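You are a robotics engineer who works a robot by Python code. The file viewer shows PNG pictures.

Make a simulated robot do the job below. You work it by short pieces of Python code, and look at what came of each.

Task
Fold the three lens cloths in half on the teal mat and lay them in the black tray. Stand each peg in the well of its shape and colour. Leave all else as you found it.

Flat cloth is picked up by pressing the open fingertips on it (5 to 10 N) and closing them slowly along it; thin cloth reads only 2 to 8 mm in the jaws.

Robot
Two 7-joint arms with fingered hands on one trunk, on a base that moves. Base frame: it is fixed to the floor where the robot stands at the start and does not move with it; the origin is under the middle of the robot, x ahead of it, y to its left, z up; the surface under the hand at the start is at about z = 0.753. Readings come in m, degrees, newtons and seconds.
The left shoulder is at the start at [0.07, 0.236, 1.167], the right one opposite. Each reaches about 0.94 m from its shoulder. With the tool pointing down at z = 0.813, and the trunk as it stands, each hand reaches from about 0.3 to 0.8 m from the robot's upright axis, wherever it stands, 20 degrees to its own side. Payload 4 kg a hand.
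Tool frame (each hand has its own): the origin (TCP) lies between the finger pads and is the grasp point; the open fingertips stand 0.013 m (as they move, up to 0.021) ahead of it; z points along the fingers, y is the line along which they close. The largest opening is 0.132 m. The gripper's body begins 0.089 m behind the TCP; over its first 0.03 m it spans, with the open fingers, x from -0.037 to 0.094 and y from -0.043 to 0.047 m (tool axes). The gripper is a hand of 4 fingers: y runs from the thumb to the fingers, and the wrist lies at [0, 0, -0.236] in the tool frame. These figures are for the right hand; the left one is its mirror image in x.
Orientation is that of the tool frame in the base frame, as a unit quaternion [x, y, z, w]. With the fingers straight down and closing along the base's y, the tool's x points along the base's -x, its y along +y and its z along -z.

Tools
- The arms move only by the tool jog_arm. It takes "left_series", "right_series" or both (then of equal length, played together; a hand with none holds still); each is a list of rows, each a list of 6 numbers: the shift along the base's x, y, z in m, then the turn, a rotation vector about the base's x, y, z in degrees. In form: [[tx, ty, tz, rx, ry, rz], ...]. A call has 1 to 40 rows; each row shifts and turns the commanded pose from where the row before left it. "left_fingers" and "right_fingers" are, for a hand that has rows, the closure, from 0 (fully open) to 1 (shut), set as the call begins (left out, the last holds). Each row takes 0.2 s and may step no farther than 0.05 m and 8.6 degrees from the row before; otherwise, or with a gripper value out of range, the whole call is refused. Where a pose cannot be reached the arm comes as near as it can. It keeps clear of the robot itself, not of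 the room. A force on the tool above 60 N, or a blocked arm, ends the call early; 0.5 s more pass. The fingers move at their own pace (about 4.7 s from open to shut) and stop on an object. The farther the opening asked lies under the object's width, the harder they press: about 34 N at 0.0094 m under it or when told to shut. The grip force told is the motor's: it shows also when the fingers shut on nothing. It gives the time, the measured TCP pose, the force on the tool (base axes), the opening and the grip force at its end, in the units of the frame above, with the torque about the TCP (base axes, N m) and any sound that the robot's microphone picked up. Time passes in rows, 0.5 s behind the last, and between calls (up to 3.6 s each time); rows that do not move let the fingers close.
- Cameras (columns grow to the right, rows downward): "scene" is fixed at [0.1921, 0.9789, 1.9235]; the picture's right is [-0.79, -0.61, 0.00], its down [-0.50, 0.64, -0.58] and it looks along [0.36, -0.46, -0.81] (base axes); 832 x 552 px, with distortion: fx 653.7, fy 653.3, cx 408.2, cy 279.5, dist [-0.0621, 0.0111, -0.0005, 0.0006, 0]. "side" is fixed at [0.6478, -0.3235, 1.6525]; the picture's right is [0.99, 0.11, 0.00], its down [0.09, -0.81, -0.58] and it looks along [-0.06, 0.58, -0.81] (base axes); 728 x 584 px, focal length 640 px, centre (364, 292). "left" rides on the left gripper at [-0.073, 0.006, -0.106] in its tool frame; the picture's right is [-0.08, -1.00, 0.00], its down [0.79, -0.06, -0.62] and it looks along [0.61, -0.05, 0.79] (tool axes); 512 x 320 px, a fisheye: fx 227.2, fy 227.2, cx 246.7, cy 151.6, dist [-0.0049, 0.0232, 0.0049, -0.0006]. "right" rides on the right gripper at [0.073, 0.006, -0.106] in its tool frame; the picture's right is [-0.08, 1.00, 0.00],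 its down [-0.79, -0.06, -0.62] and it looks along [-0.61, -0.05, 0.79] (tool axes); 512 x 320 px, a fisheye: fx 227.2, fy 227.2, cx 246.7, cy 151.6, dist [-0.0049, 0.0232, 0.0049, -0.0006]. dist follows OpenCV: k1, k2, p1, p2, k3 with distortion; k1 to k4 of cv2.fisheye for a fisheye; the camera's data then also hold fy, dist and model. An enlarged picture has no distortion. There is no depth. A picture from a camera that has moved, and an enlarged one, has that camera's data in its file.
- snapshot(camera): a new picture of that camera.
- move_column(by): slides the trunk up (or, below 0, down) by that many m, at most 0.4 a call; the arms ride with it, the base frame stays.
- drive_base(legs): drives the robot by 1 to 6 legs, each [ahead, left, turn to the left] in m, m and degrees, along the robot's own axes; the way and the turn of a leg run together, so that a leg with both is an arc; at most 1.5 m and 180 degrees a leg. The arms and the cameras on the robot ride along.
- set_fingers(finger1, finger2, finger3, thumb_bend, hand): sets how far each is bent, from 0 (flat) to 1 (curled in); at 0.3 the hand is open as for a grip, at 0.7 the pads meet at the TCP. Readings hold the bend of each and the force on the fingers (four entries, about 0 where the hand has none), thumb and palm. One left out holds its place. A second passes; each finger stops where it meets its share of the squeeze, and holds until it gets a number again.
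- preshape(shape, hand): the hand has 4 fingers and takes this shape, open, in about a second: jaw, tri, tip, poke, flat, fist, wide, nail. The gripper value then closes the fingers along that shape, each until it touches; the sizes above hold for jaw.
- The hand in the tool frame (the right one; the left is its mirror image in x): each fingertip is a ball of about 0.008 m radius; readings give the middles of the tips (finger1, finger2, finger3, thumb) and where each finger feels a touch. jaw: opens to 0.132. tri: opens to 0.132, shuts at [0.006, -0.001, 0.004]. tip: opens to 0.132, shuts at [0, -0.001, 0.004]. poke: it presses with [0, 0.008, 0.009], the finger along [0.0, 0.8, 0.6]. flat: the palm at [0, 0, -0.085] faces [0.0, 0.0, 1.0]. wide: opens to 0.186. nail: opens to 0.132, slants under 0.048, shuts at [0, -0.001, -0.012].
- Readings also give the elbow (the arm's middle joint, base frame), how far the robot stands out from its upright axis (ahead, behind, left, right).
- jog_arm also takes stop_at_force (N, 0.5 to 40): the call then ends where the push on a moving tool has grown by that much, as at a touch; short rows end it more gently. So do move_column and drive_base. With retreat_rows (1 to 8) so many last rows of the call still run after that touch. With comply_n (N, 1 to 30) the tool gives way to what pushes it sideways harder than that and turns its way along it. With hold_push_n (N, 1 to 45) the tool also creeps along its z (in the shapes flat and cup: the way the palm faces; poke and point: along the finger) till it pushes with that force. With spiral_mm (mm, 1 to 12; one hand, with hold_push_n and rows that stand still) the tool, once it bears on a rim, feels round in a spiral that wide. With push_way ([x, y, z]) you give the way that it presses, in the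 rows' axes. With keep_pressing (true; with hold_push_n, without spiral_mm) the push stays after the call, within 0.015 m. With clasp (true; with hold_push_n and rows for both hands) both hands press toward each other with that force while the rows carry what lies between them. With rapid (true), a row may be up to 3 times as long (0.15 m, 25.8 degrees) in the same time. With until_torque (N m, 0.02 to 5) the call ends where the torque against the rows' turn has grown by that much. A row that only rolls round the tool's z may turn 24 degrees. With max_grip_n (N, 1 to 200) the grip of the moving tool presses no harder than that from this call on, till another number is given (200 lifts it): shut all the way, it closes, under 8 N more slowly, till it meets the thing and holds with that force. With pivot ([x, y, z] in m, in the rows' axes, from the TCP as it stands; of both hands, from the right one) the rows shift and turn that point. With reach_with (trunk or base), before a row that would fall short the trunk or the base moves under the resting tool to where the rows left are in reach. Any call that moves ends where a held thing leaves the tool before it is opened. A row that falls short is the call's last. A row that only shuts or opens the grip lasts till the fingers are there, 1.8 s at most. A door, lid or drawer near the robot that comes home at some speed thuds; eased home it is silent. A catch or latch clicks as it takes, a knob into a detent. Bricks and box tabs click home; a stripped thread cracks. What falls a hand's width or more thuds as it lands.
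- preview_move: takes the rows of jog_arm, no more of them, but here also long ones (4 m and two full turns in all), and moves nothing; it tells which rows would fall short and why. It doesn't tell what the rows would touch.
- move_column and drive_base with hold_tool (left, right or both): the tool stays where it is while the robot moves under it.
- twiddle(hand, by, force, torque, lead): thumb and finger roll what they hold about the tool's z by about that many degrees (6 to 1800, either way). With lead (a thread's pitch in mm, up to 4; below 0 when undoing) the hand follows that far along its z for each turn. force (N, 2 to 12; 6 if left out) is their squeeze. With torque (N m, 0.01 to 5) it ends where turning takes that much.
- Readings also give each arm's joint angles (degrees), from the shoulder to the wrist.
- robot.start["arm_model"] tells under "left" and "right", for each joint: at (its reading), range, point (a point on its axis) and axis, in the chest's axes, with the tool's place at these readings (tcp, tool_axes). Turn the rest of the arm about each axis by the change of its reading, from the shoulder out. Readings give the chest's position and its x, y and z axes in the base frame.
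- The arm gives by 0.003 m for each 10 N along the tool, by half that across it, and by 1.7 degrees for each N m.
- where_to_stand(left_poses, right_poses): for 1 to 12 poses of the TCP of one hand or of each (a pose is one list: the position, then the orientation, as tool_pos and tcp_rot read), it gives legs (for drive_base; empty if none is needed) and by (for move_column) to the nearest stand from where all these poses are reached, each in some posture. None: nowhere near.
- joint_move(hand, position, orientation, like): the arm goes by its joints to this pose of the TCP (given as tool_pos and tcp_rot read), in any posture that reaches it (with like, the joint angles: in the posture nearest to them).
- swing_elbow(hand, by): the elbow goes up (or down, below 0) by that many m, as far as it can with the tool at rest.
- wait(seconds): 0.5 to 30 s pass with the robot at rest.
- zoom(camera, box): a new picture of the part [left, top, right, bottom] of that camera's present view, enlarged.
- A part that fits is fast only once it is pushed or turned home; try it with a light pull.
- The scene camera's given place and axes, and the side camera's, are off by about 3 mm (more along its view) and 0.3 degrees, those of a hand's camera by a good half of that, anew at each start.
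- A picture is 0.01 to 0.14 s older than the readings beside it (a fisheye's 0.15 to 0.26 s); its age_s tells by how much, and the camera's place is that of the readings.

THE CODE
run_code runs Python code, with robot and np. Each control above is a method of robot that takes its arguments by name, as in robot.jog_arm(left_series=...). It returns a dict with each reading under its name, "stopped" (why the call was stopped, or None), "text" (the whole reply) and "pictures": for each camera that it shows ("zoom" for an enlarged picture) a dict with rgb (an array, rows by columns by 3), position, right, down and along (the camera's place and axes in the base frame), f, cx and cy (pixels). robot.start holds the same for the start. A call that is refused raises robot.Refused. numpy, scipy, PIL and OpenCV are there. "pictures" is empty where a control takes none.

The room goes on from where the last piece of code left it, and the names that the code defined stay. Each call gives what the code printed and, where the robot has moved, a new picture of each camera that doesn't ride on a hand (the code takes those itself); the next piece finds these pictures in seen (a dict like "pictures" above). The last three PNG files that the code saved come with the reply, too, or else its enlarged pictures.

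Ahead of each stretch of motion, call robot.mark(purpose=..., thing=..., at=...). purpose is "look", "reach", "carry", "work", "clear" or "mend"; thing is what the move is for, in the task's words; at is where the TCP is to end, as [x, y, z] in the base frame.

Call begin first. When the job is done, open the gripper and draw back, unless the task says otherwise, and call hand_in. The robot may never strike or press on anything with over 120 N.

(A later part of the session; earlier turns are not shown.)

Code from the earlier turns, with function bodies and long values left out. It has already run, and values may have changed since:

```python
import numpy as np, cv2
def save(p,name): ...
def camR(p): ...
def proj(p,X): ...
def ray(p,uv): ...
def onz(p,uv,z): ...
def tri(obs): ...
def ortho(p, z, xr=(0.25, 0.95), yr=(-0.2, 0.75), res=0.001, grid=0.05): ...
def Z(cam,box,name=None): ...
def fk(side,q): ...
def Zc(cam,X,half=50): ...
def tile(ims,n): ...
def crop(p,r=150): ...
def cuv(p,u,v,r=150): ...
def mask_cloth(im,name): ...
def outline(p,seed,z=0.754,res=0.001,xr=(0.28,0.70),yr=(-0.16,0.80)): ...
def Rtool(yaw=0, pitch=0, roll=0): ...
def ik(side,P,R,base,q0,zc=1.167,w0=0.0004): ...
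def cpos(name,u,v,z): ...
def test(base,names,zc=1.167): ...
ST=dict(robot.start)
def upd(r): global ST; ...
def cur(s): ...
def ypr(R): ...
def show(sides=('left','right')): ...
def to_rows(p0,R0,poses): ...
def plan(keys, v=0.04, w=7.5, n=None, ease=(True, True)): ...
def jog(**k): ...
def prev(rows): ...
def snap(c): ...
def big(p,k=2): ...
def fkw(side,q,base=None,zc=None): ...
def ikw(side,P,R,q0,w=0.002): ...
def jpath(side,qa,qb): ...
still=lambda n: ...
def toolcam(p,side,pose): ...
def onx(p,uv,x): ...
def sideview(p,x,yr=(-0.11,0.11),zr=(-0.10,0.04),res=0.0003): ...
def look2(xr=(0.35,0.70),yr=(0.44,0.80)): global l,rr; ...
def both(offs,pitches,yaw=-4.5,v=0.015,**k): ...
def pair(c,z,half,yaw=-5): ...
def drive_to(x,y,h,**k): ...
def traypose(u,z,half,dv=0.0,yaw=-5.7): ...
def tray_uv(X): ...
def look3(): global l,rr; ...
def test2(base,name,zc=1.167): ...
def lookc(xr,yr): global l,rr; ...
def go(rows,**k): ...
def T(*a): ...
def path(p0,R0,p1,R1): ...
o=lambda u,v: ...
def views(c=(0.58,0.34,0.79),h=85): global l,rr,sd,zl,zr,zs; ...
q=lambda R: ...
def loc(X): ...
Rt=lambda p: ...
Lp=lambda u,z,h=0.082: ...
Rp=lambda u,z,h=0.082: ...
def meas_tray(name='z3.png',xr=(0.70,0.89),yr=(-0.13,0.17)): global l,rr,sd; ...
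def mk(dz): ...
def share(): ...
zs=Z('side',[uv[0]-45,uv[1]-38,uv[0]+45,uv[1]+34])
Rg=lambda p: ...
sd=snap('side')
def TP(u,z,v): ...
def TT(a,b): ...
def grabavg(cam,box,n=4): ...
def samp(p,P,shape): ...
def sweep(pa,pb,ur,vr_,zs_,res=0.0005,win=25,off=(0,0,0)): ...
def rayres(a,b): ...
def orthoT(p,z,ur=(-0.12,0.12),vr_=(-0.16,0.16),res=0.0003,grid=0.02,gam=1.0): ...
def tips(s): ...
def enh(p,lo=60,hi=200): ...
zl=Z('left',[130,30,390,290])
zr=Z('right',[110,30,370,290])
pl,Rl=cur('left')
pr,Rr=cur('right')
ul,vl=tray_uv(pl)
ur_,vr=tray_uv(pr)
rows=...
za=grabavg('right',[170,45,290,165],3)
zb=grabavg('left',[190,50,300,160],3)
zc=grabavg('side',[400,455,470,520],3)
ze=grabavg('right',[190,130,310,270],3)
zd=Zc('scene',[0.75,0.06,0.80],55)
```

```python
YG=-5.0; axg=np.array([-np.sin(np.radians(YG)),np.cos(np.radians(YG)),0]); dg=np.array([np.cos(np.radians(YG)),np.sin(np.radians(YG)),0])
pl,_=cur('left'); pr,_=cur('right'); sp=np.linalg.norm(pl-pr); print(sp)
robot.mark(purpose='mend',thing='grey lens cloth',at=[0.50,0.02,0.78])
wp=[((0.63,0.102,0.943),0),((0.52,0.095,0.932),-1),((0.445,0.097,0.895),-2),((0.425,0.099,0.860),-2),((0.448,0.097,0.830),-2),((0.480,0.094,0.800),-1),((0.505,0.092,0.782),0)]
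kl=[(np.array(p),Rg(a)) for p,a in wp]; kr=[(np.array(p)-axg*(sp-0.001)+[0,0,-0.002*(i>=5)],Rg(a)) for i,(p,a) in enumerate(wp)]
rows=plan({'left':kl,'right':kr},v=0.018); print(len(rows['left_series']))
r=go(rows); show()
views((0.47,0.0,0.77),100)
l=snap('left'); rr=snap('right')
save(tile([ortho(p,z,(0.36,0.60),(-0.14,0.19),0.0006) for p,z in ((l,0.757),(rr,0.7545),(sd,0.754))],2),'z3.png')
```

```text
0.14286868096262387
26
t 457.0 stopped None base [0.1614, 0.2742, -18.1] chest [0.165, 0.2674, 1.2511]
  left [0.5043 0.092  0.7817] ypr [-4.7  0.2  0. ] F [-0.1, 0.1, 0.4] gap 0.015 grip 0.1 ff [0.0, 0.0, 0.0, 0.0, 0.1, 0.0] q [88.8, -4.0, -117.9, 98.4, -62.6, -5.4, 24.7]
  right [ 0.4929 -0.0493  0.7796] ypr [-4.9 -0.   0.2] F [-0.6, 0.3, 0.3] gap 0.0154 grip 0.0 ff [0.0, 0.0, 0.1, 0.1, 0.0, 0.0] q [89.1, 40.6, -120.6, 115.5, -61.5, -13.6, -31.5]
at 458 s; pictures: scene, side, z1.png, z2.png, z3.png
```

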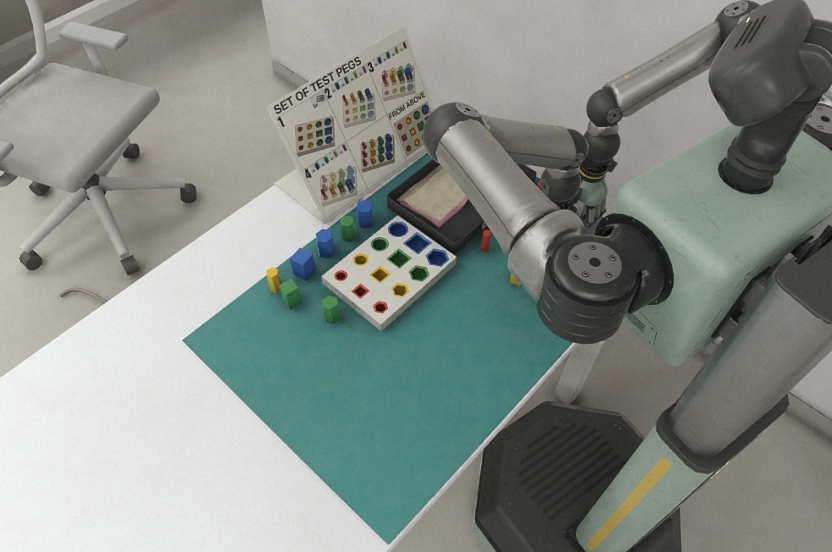

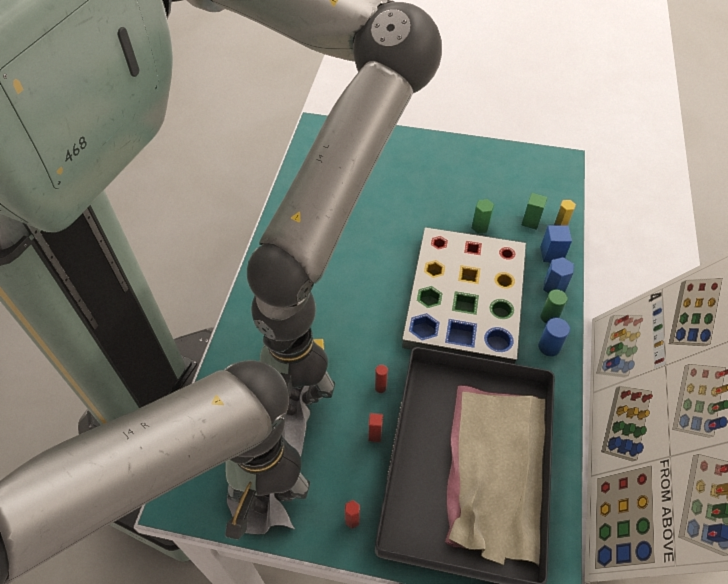

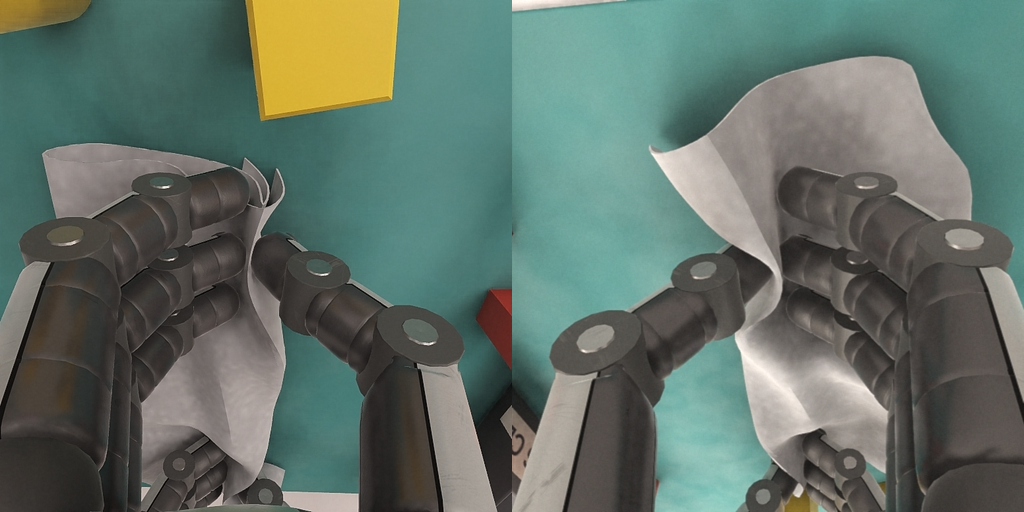

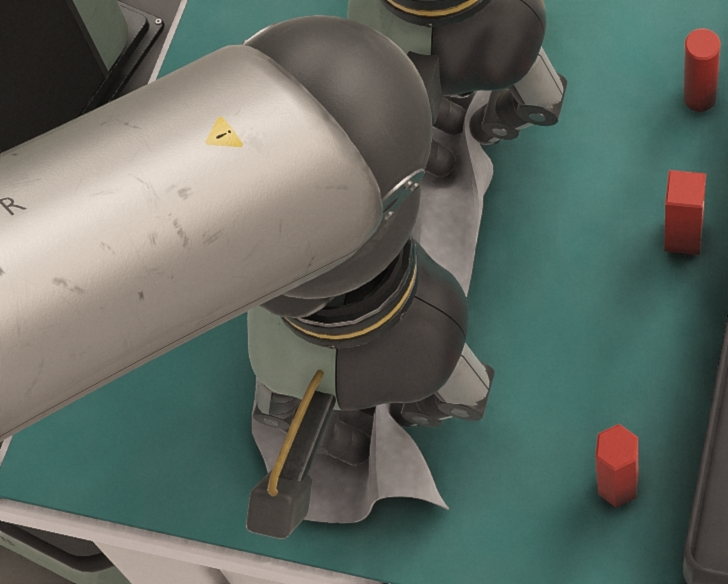

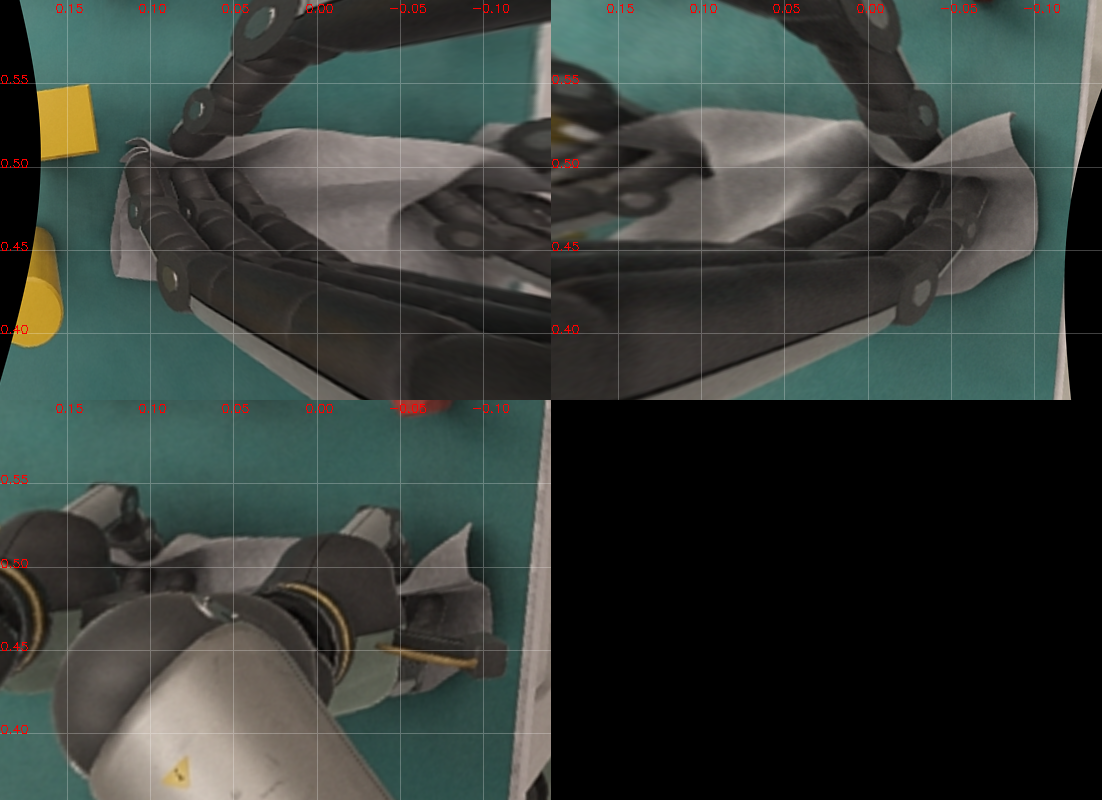

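```python
pl,Rl=cur('left'); pr,Rr=cur('right')
robot.mark(purpose='mend',thing='grey lens cloth',at=[0.485,0.015,0.80])
rows=plan({'left':[(pl-dg*0.018+[0,0,-0.004],Rg(0))],'right':[(pr-dg*0.012+[0,0,-0.003],Rg(0))]},n=4,ease=(True,False))
r=go(rows)
pl,Rl=cur('left'); pr,Rr=cur('right')
rows=plan({'left':[(pl-dg*0.003+[0,0,0.006],Rg(0)),(pl-dg*0.008+[0,0,0.024],Rg(-0.5))],'right':[(pr+[0,0,0.006],Rg(0)),(pr-dg*0.003+[0,-0.002,0.028],Rg(-0.5))]},n=11,ease=(True,True))
r=go(rows,left_fingers=0.57,right_fingers=0.64); show()
views((0.47,0.0,0.77),100)
l=snap('left'); rr=snap('right')
save(tile([ortho(p,z,(0.36,0.60),(-0.14,0.19),0.0006) for p,z in ((l,0.757),(rr,0.7545),(sd,0.754))],2),'z3.png')
```

```text
t 462.5 stopped None base [0.1614, 0.2742, -18.1] chest [0.165, 0.2676, 1.2519]
  left [0.4788 0.094  0.8026] ypr [-4.7 -0.4  0.1] F [-0.1, 0.2, 0.1] gap 0.0556 grip 0.0 ff [0.0, 0.0, 0.0, 0.0, 0.0, 0.1] q [89.8, -4.4, -115.2, 103.1, -65.1, -5.6, 29.5]
  right [ 0.4776 -0.05    0.804 ] ypr [-4.9 -0.5 -0.3] F [-0.3, 0.6, 0.1] gap 0.0473 grip 0.1 ff [0.0, 0.1, 0.0, 0.1, 0.1, 0.0] q [92.3, 42.2, -120.6, 120.5, -64.3, -12.7, -28.0]
at 462 s; pictures: scene, side, z1.png, z2.png, z3.png
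```

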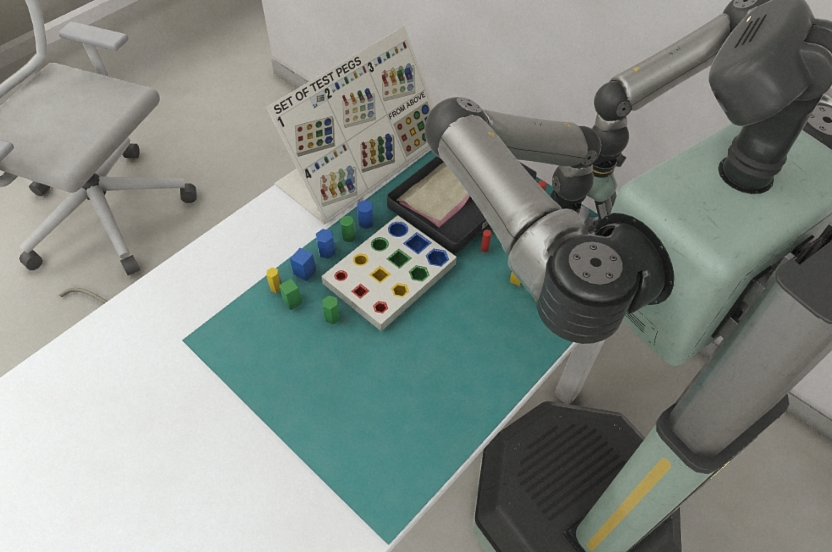

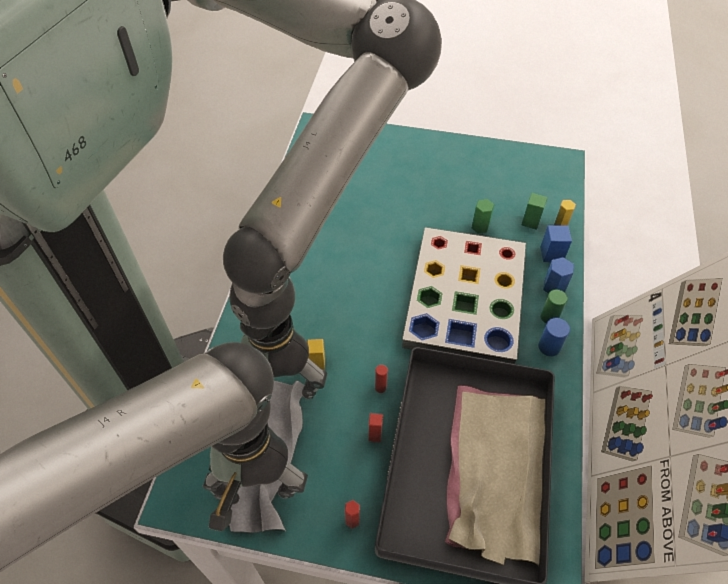

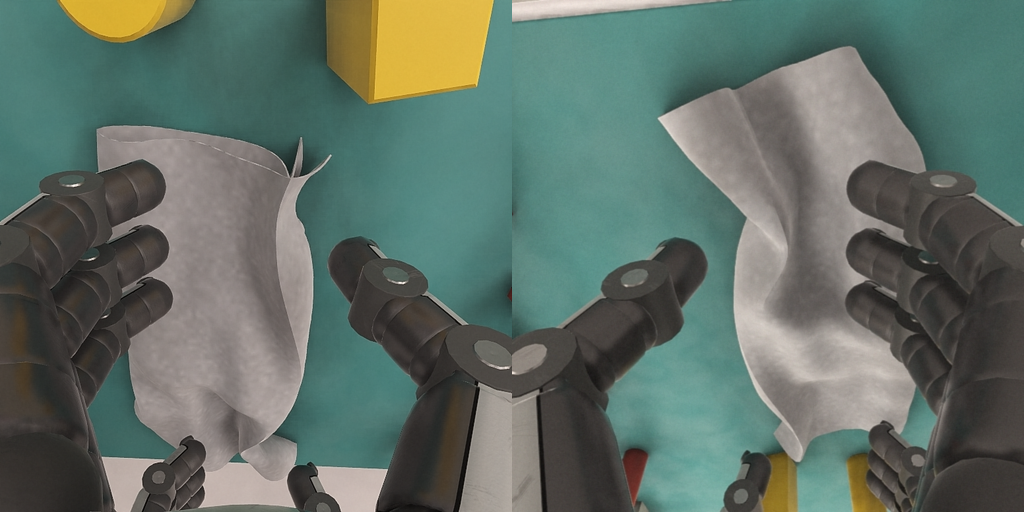

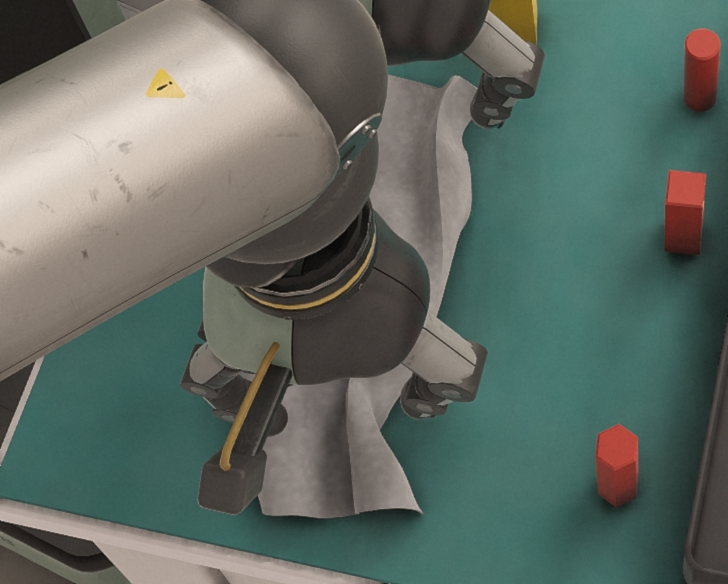

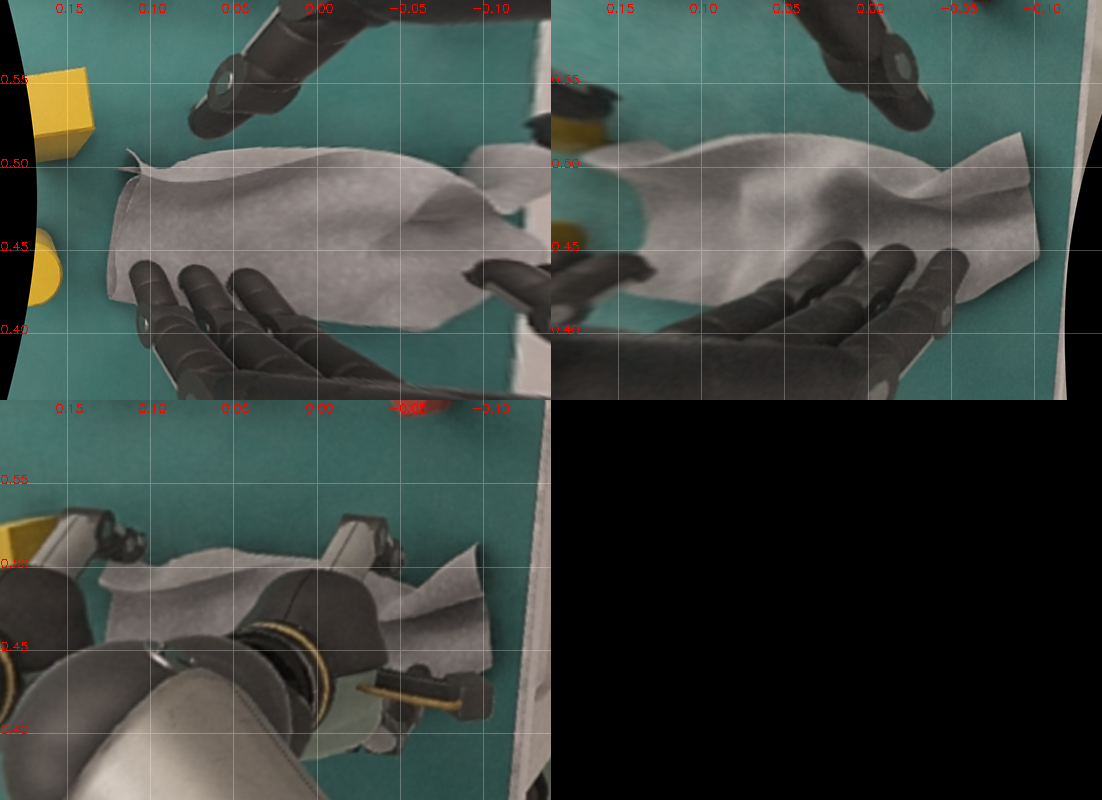

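```python
for nm,a,b in [('corner',(146,118),(422,513)),('crest end',(220,88),(355,512)),('notch',(235,218),(381,428)),('fold end',(340,46),(263,515))]:
    print(nm,end=' '); T((zr,a),(zs,b))
print('left crest end',end=' '); T((zl,(290,178)),(zs,(456,76)))
for nm,a in [('outer corner',(331,155)),('inner corner',(300,138)),('fold end',(97,130))]:
    print(nm,[np.round(onz(zl,a,z)[0],3).tolist() for z in (0.758,0.765,0.772)])
za=grabavg('left',[235,60,315,140],3); zb=grabavg('right',[175,35,295,155],3); save(tile([enh(za,40,220),enh(zb,40,230)],2),'z1.png')
zc=grabavg('side',[225,470,305,545],3); save(enh(zc,30,200),'z2.png')
```

```text
corner [ 0.5167 -0.0959  0.7642] [0.0031 0.0031]
crest end [ 0.4872 -0.101   0.7696] [0.0024 0.0024]
notch [ 0.492  -0.0656  0.7894] [0.0049 0.0049]
fold end [ 0.4431 -0.1034  0.7517] [0.0027 0.0027]
left crest end [0.4951 0.1155 0.7816] [0.0016 0.0016]
outer corner [[0.512, 0.115, 0.758], [0.51, 0.117, 0.765], [0.509, 0.12, 0.772]]
inner corner [[0.499, 0.121, 0.758], [0.498, 0.123, 0.765], [0.497, 0.126, 0.772]]
fold end [[0.422, 0.124, 0.758], [0.425, 0.126, 0.765], [0.427, 0.128, 0.772]]
at 462 s; pictures: z1.png, z2.png
```

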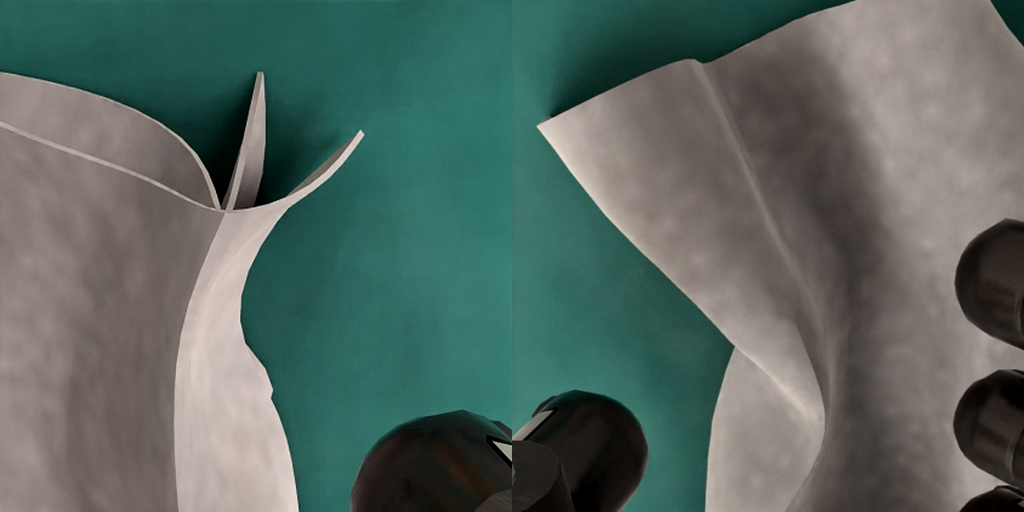

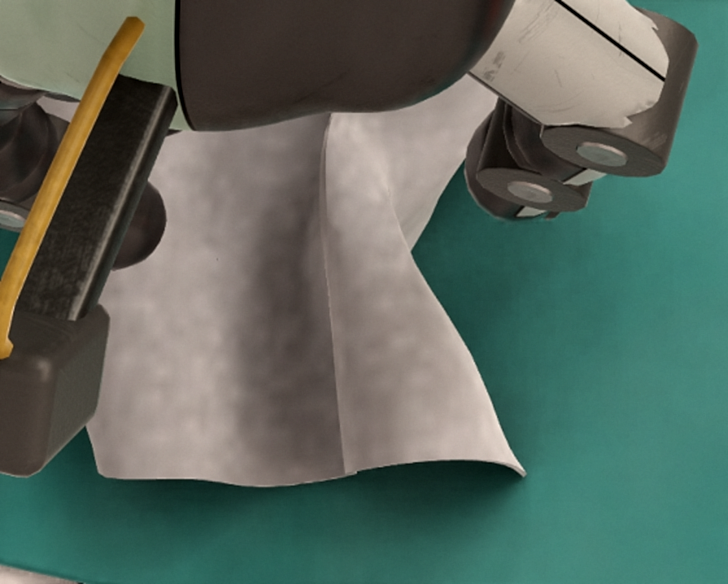

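```python
robot.mark(purpose='mend',thing='grey lens cloth',at=[0.474,0.007,0.77])
rows=plan({'left':[([0.4775,0.092,0.79],Rg(-1.2)),([0.4765,0.091,0.7745],Rg(-1.5))],'right':[([0.473,-0.073,0.797],Rg(-0.8)),([0.4715,-0.077,0.7715],Rg(-1.0))]},n=7)
r=go(rows,right_fingers=0.69)
M0={s:np.array(ST[s+'_moment']) for s in ('left','right')}; F0={s:np.array(ST[s+'_force']) for s in ('left','right')}
show()
r=jog(left_series=still(5),right_series=still(5),hold_push_n=4.5); show(); sh=share()
zl=Z('left',[170,50,330,210]); zr=Z('right',[160,50,320,210]); save(tile([zl['rgb'],zr['rgb']],2),'z1.png')
```

```text
t 465.1 stopped None base [0.1614, 0.2742, -18.1] chest [0.1646, 0.2676, 1.252]
  left [0.4765 0.0906 0.7737] ypr [-5.3 -1.5  0.1] F [0.1, 0.4, 0.3] gap 0.0556 grip 0.1 ff [0.0, 0.0, 0.0, 0.1, 0.1, 0.0] q [86.5, -5.4, -117.5, 98.8, -62.9, -6.2, 25.9]
  right [ 0.4716 -0.0769  0.7729] ypr [-4.9 -1.   0.1] F [-0.8, 1.1, 2.6] gap 0.0395 grip 0.0 ff [0.0, 0.0, 0.1, 0.1, 0.1, 0.0] q [88.9, 45.7, -122.4, 116.4, -60.4, -14.2, -36.0]
t 466.5 stopped None base [0.1614, 0.2742, -18.1] chest [0.1646, 0.2676, 1.2519]
  left [0.4767 0.0912 0.7716] ypr [-5.3 -1.5  0.1] F [-0.2, 1.4, 4.0] gap 0.056 grip 0.1 ff [0.0, 0.0, 0.0, 0.1, 2.1, 0.0] q [86.3, -5.4, -117.7, 98.7, -62.9, -6.4, 25.8]
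  right [ 0.4712 -0.0777  0.7708] ypr [-4.9 -1.   0.1] F [-0.2, 0.6, 0.5] gap 0.0413 grip 0.0 ff [0.1, 0.0, 0.1, 0.0, 0.1, 0.0] q [88.7, 45.6, -122.4, 116.1, -60.2, -14.2, -36.2]
{'left': array([-0.012,  3.7  ]), 'right': array([ 0.056, -2.1  ])}
at 467 s; pictures: scene, side, z1.png
```

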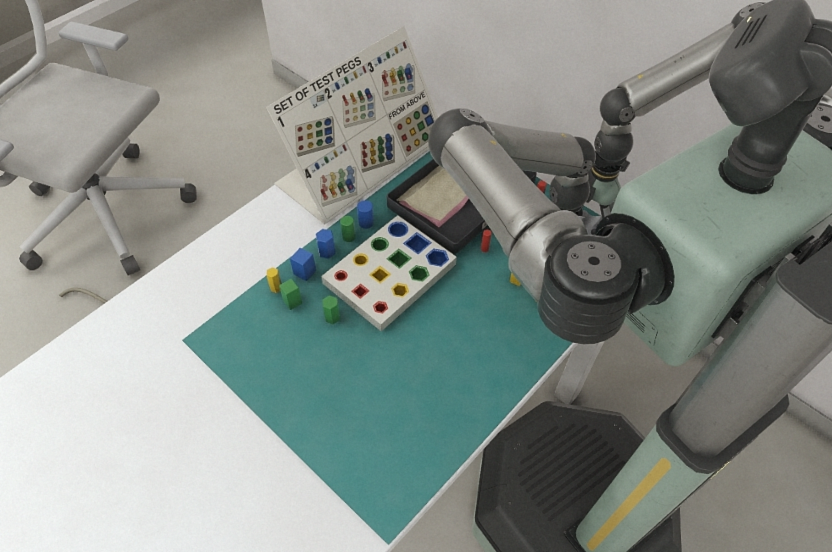

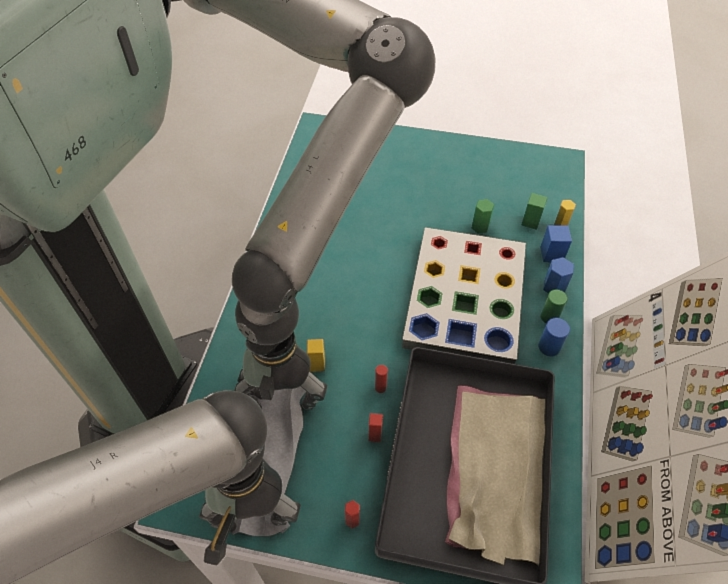

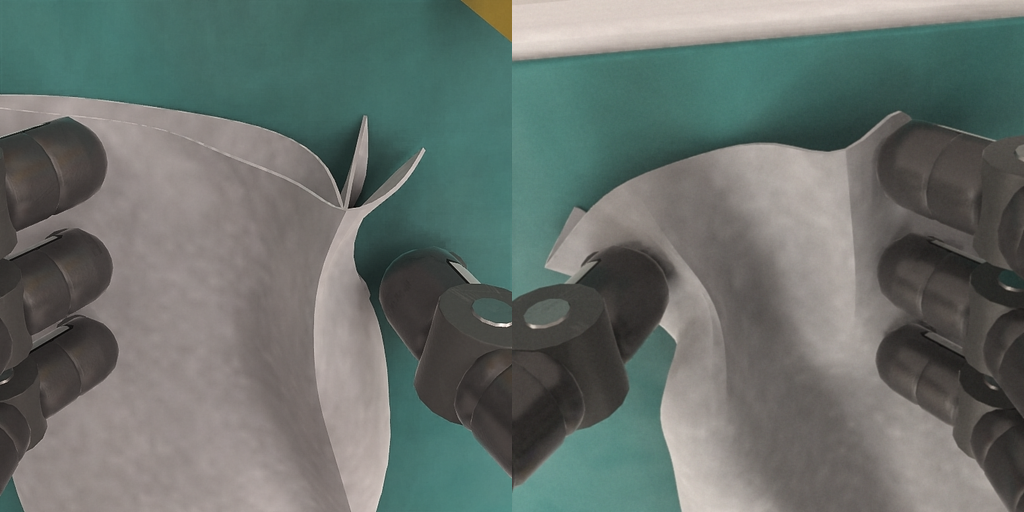

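```python
zb=grabavg('right',[160,80,250,170],3); save(enh(zb,40,230),'z1.png')
zc=grabavg('side',[225,485,305,550],3); save(enh(zc,30,200),'z2.png')
za=grabavg('left',[215,185,295,265],3); save(enh(za,40,220),'z3.png')
```

```text
at 467 s; pictures: z1.png, z2.png, z3.png
```

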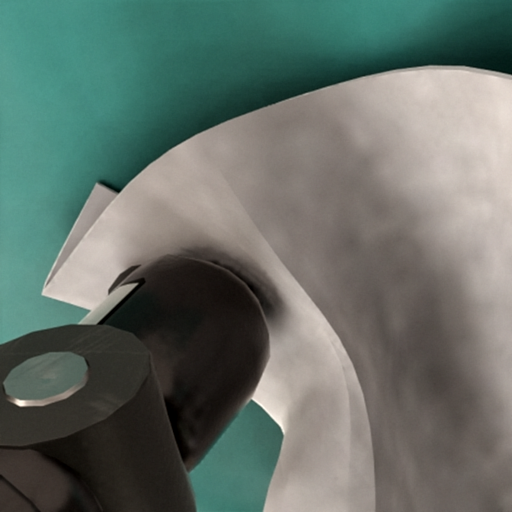

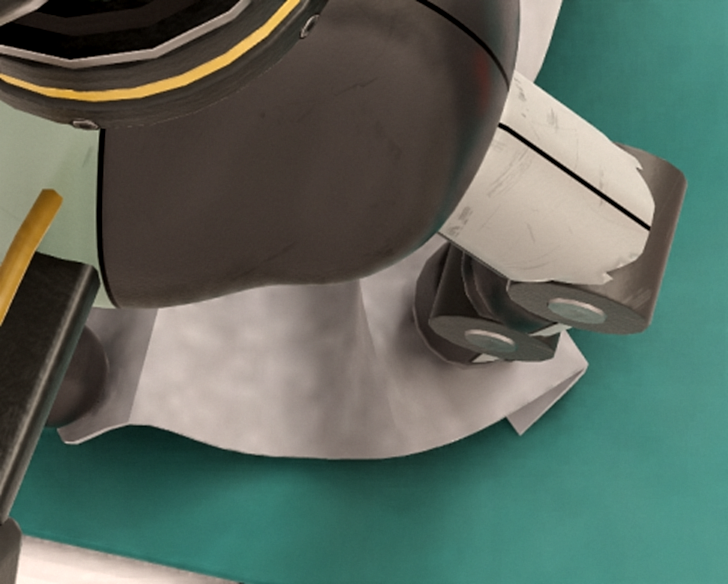

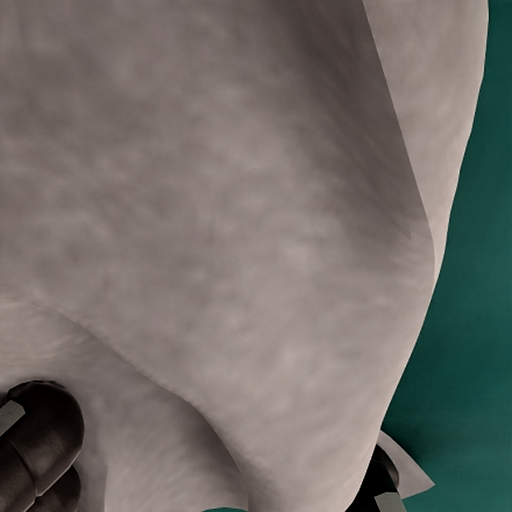

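```python
Ls=still(2)+[[*(dg*0.0026),0,0,0]]*6+still(3); Rs=still(2)+[[*(dg*0.0022),0,0,0]]*7+still(2)
r=jog(left_series=still(2),right_series=still(2),hold_push_n=4); show()
r=jog(left_series=Ls[2:],right_series=Rs[2:],left_fingers=0.80,right_fingers=0.92,hold_push_n=4); show(); print(ST['left_bend'],ST['right_bend'])
zl=Z('left',[170,50,330,210]); zr=Z('right',[160,50,320,210]); save(tile([zl['rgb'],zr['rgb']],2),'z1.png')
zc=Z('side',[225,375,325,550]); save(zc,'z2.png')
```

```text
t 467.4 stopped None base [0.1614, 0.2742, -18.1] chest [0.1646, 0.2677, 1.252]
  left [0.4765 0.0912 0.7717] ypr [-5.3 -1.6  0.1] F [0.2, 1.2, 4.1] gap 0.0563 grip 0.0 ff [0.0, 0.1, 0.0, 0.1, 1.2, 0.0] q [86.3, -5.4, -117.7, 98.6, -62.8, -6.4, 25.8]
  right [ 0.4716 -0.0774  0.769 ] ypr [-4.9 -1.   0.1] F [-0.2, 0.5, 2.1] gap 0.0406 grip 0.0 ff [0.0, 0.0, 0.1, 0.1, 0.0, 0.1] q [88.4, 45.5, -122.4, 115.8, -60.1, -14.2, -36.4]
t 469.8 stopped None base [0.1614, 0.2742, -18.1] chest [0.1641, 0.2679, 1.2518]
  left [0.4916 0.0894 0.7709] ypr [-5.3 -1.7  0. ] F [-1.3, 0.3, 5.8] gap 0.0123 grip 0.9 ff [0.0, 0.0, 0.0, 0.1, 0.1, 0.0] q [86.5, -4.5, -117.8, 96.8, -62.2, -5.2, 23.1]
  right [ 0.4861 -0.0786  0.7679] ypr [-4.9 -1.   0.1] F [-1.4, -0.1, 5.3] gap 0.0063 grip 1.5 ff [0.1, 0.1, 0.1, 0.0, 0.0, 0.0] q [88.2, 44.1, -121.7, 112.9, -60.1, -12.7, -37.3]
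[0.68, 0.67, 0.68, 0.66] [0.7, 0.68, 0.7, 0.69]
at 470 s; pictures: scene, side, z1.png, z2.png
```

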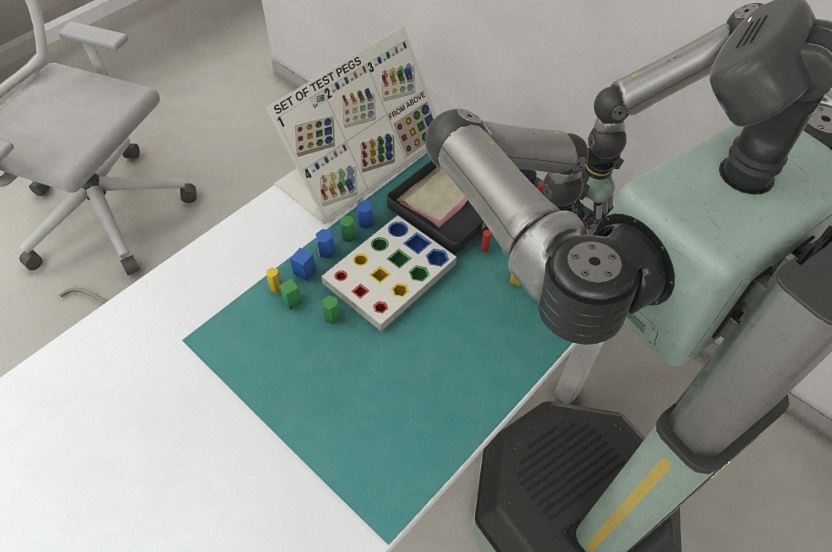

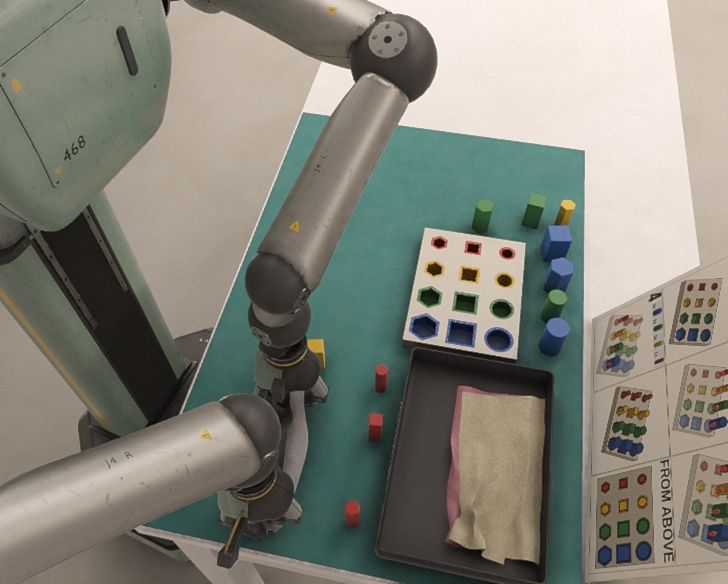

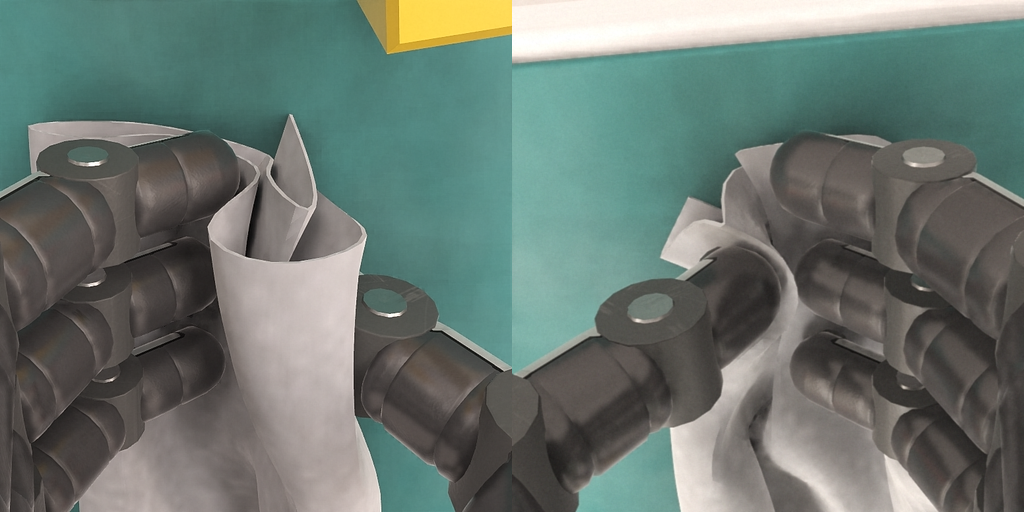

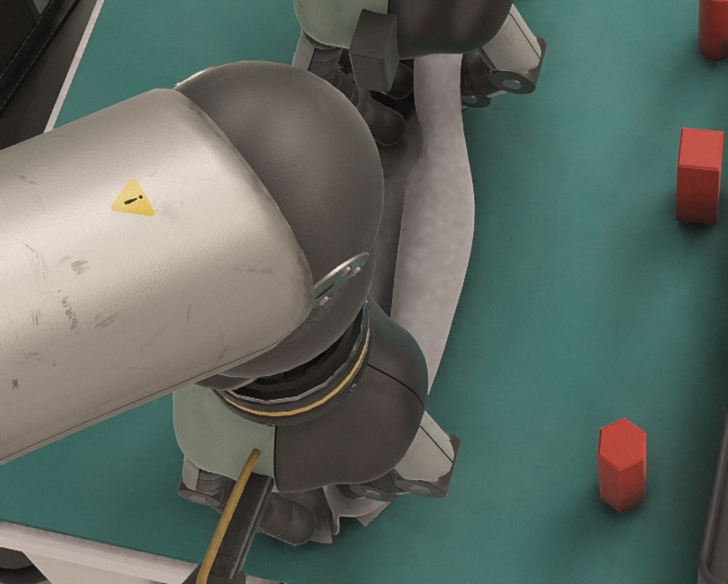

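```python
def ony(p,uv,y):
    d=ray(p,uv)[0]; o=np.array(p['position']); return o+d*(y-o[1])/d[1]
for nm,a in [('outer crest',(290,259)),('inner crest',(307,208)),('inner corner',(291,115)),('outer rear',(210,228)),('outer front',(365,232))]:
    print(nm,[np.round(ony(zl,a,y),4).tolist() for y in (0.114,0.118,0.122)])
zb=grabavg('right',[200,75,290,165],3); zb2=grabavg('right',[200,130,300,230],3); save(tile([enh(zb,40,240),enh(zb2,40,240)],2),'z1.png')
zc=grabavg('side',[235,495,305,550],3); save(enh(zc,30,200),'z2.png')
za=grabavg('left',[205,100,285,180],3); save(enh(za,40,240),'z3.png')
```

```text
outer crest [[0.4994, 0.114, 0.7986], [0.4991, 0.118, 0.8051], [0.4989, 0.122, 0.8116]]
inner crest [[0.5025, 0.114, 0.7831], [0.502, 0.118, 0.7909], [0.5015, 0.122, 0.7986]]
inner corner [[0.5011, 0.114, 0.7408], [0.5007, 0.118, 0.7521], [0.5003, 0.122, 0.7633]]
outer rear [[0.4874, 0.114, 0.7897], [0.4881, 0.118, 0.7969], [0.4888, 0.122, 0.8041]]
outer front [[0.5109, 0.114, 0.7909], [0.5097, 0.118, 0.798], [0.5084, 0.122, 0.8051]]
at 470 s; pictures: z1.png, z2.png, z3.png
```

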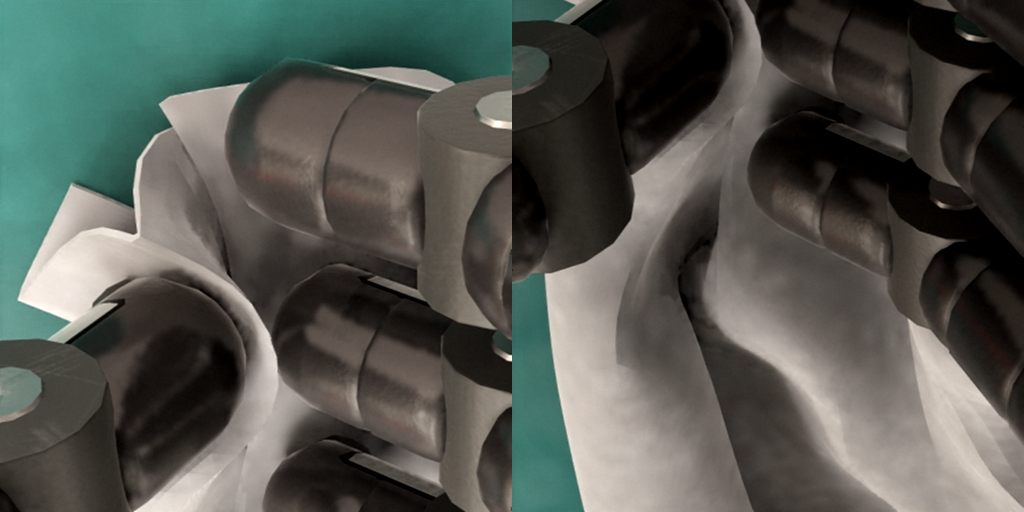

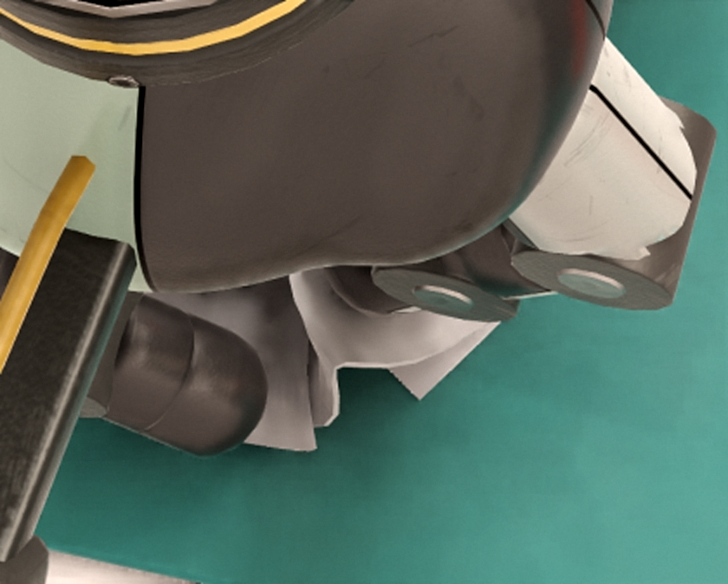

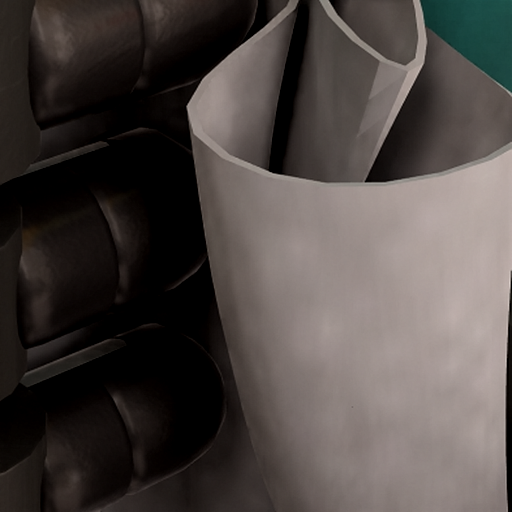

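```python
pl,Rl=cur('left')
robot.mark(purpose='mend',thing='grey lens cloth',at=[0.497,0.090,0.799])
rows=plan({'left':[(pl+[0.001,0,0.005],Rl),([0.4955,0.0895,0.7985],Rg(-0.5))]},n=8)
r=go(rows,left_fingers=0.765); show(['left'])
zl=Z('left',[190,60,310,180]); save(zl,'z1.png')
zc=Z('side',[255,375,335,450]); save(zc,'z2.png')
```

```text
t 471.9 stopped None base [0.1614, 0.2742, -18.1] chest [0.1645, 0.2676, 1.2518]
  left [0.4967 0.0901 0.7967] ypr [-4.8 -0.4  0.2] F [0.0, 0.2, 0.1] gap 0.0318 grip 0.1 ff [0.0, 0.0, 0.0, 0.1, 0.1, 0.0] q [89.2, -3.8, -115.6, 99.7, -64.8, -4.7, 25.7]
at 472 s; pictures: scene, side, z1.png, z2.png
```

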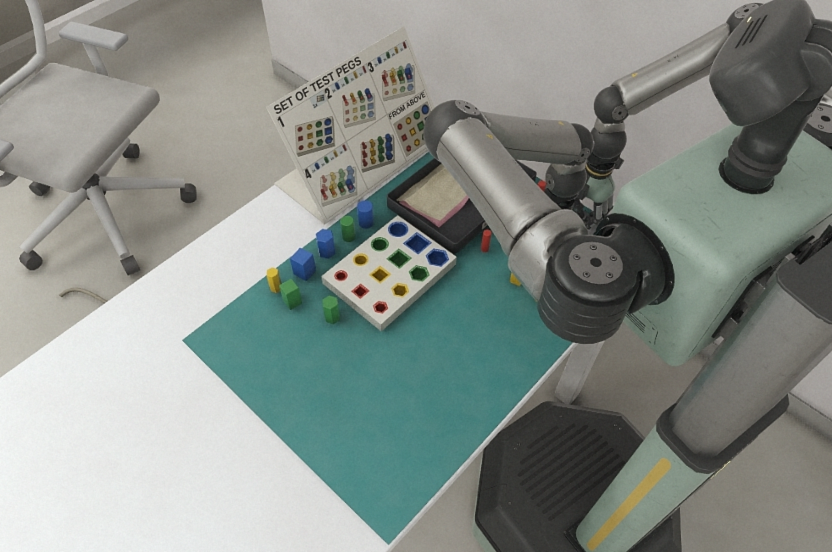

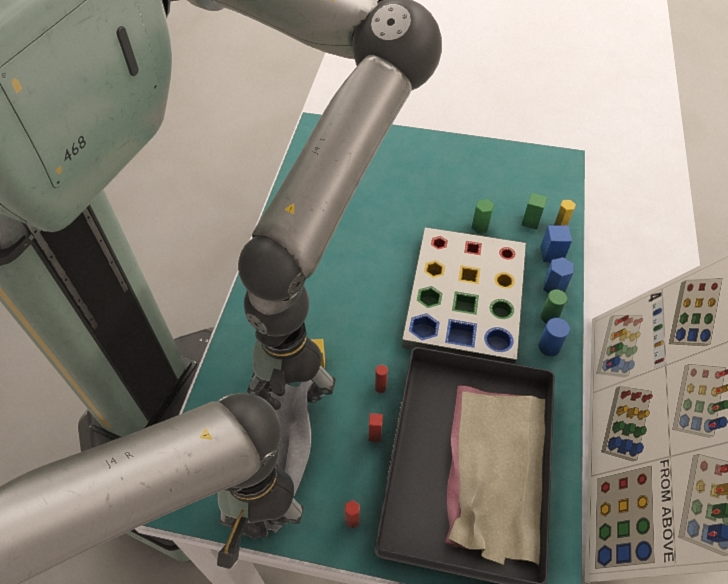

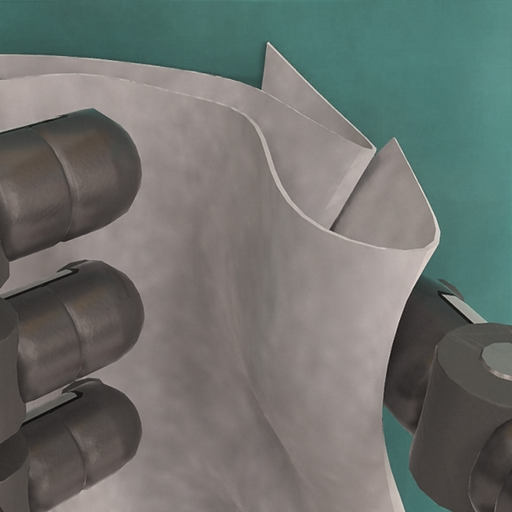

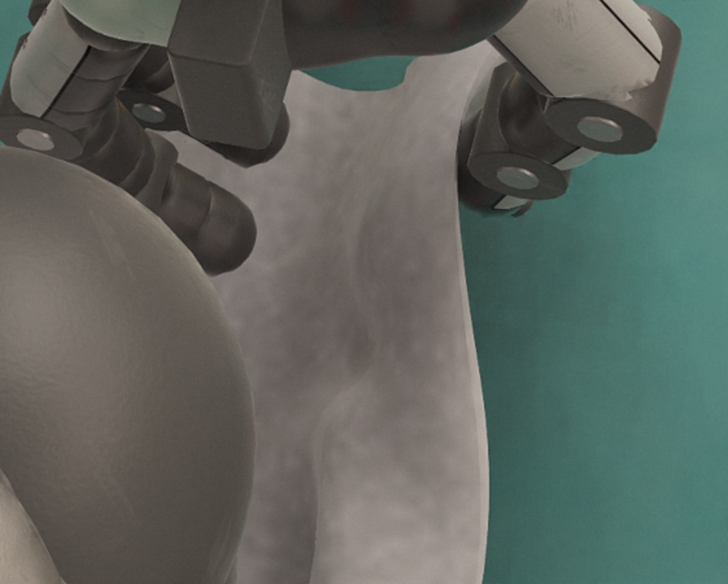

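```python
for nm,a in [('outer crest',(420,248)),('outer front',(440,235)),('outer corner',(396,138)),('inner crest',(376,150)),('inner corner',(268,42))]:
    print(nm,[np.round(ony(zl,a,y),4).tolist() for y in (0.114,0.118,0.122)])
print(np.round(tips('left'),4))
```

```text
outer crest [[0.5174, 0.114, 0.8128], [0.5159, 0.118, 0.8202], [0.5143, 0.122, 0.8275]]
outer front [[0.5202, 0.114, 0.8097], [0.5184, 0.118, 0.8173], [0.5166, 0.122, 0.8249]]
outer corner [[0.5188, 0.114, 0.7807], [0.5172, 0.118, 0.7906], [0.5155, 0.122, 0.8006]]
inner crest [[0.5155, 0.114, 0.7849], [0.5141, 0.118, 0.7945], [0.5127, 0.122, 0.8041]]
inner corner [[0.5014, 0.114, 0.7354], [0.5011, 0.118, 0.749], [0.5009, 0.122, 0.7627]]
[[0.4752 0.1148 0.7911]
 [0.4731 0.0922 0.7914]
 [0.4712 0.0689 0.7911]
 [0.5221 0.0874 0.7919]]
at 472 s; pictures: none, as the robot has not moved
```

```python
Ls=[[*(dg*0.0024+[0,0,0.0013]),0,0,0]]*5+still(3)
r=jog(left_series=Ls,left_fingers=0.92); show(['left'])
zl=Z('left',[190,60,310,180]); save(zl,'z1.png')
```

```text
t 473.9 stopped None base [0.1614, 0.2742, -18.1] chest [0.1647, 0.2676, 1.252]
  left [0.5081 0.0896 0.8031] ypr [-4.9 -0.4  0.1] F [-0.2, 0.1, 0.1] gap 0.007 grip 1.5 ff [0.1, 0.0, 0.0, 0.1, 0.0, 0.1] q [90.1, -3.0, -115.2, 99.0, -65.0, -3.5, 24.3]
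at 474 s; pictures: scene, side, z1.png
```

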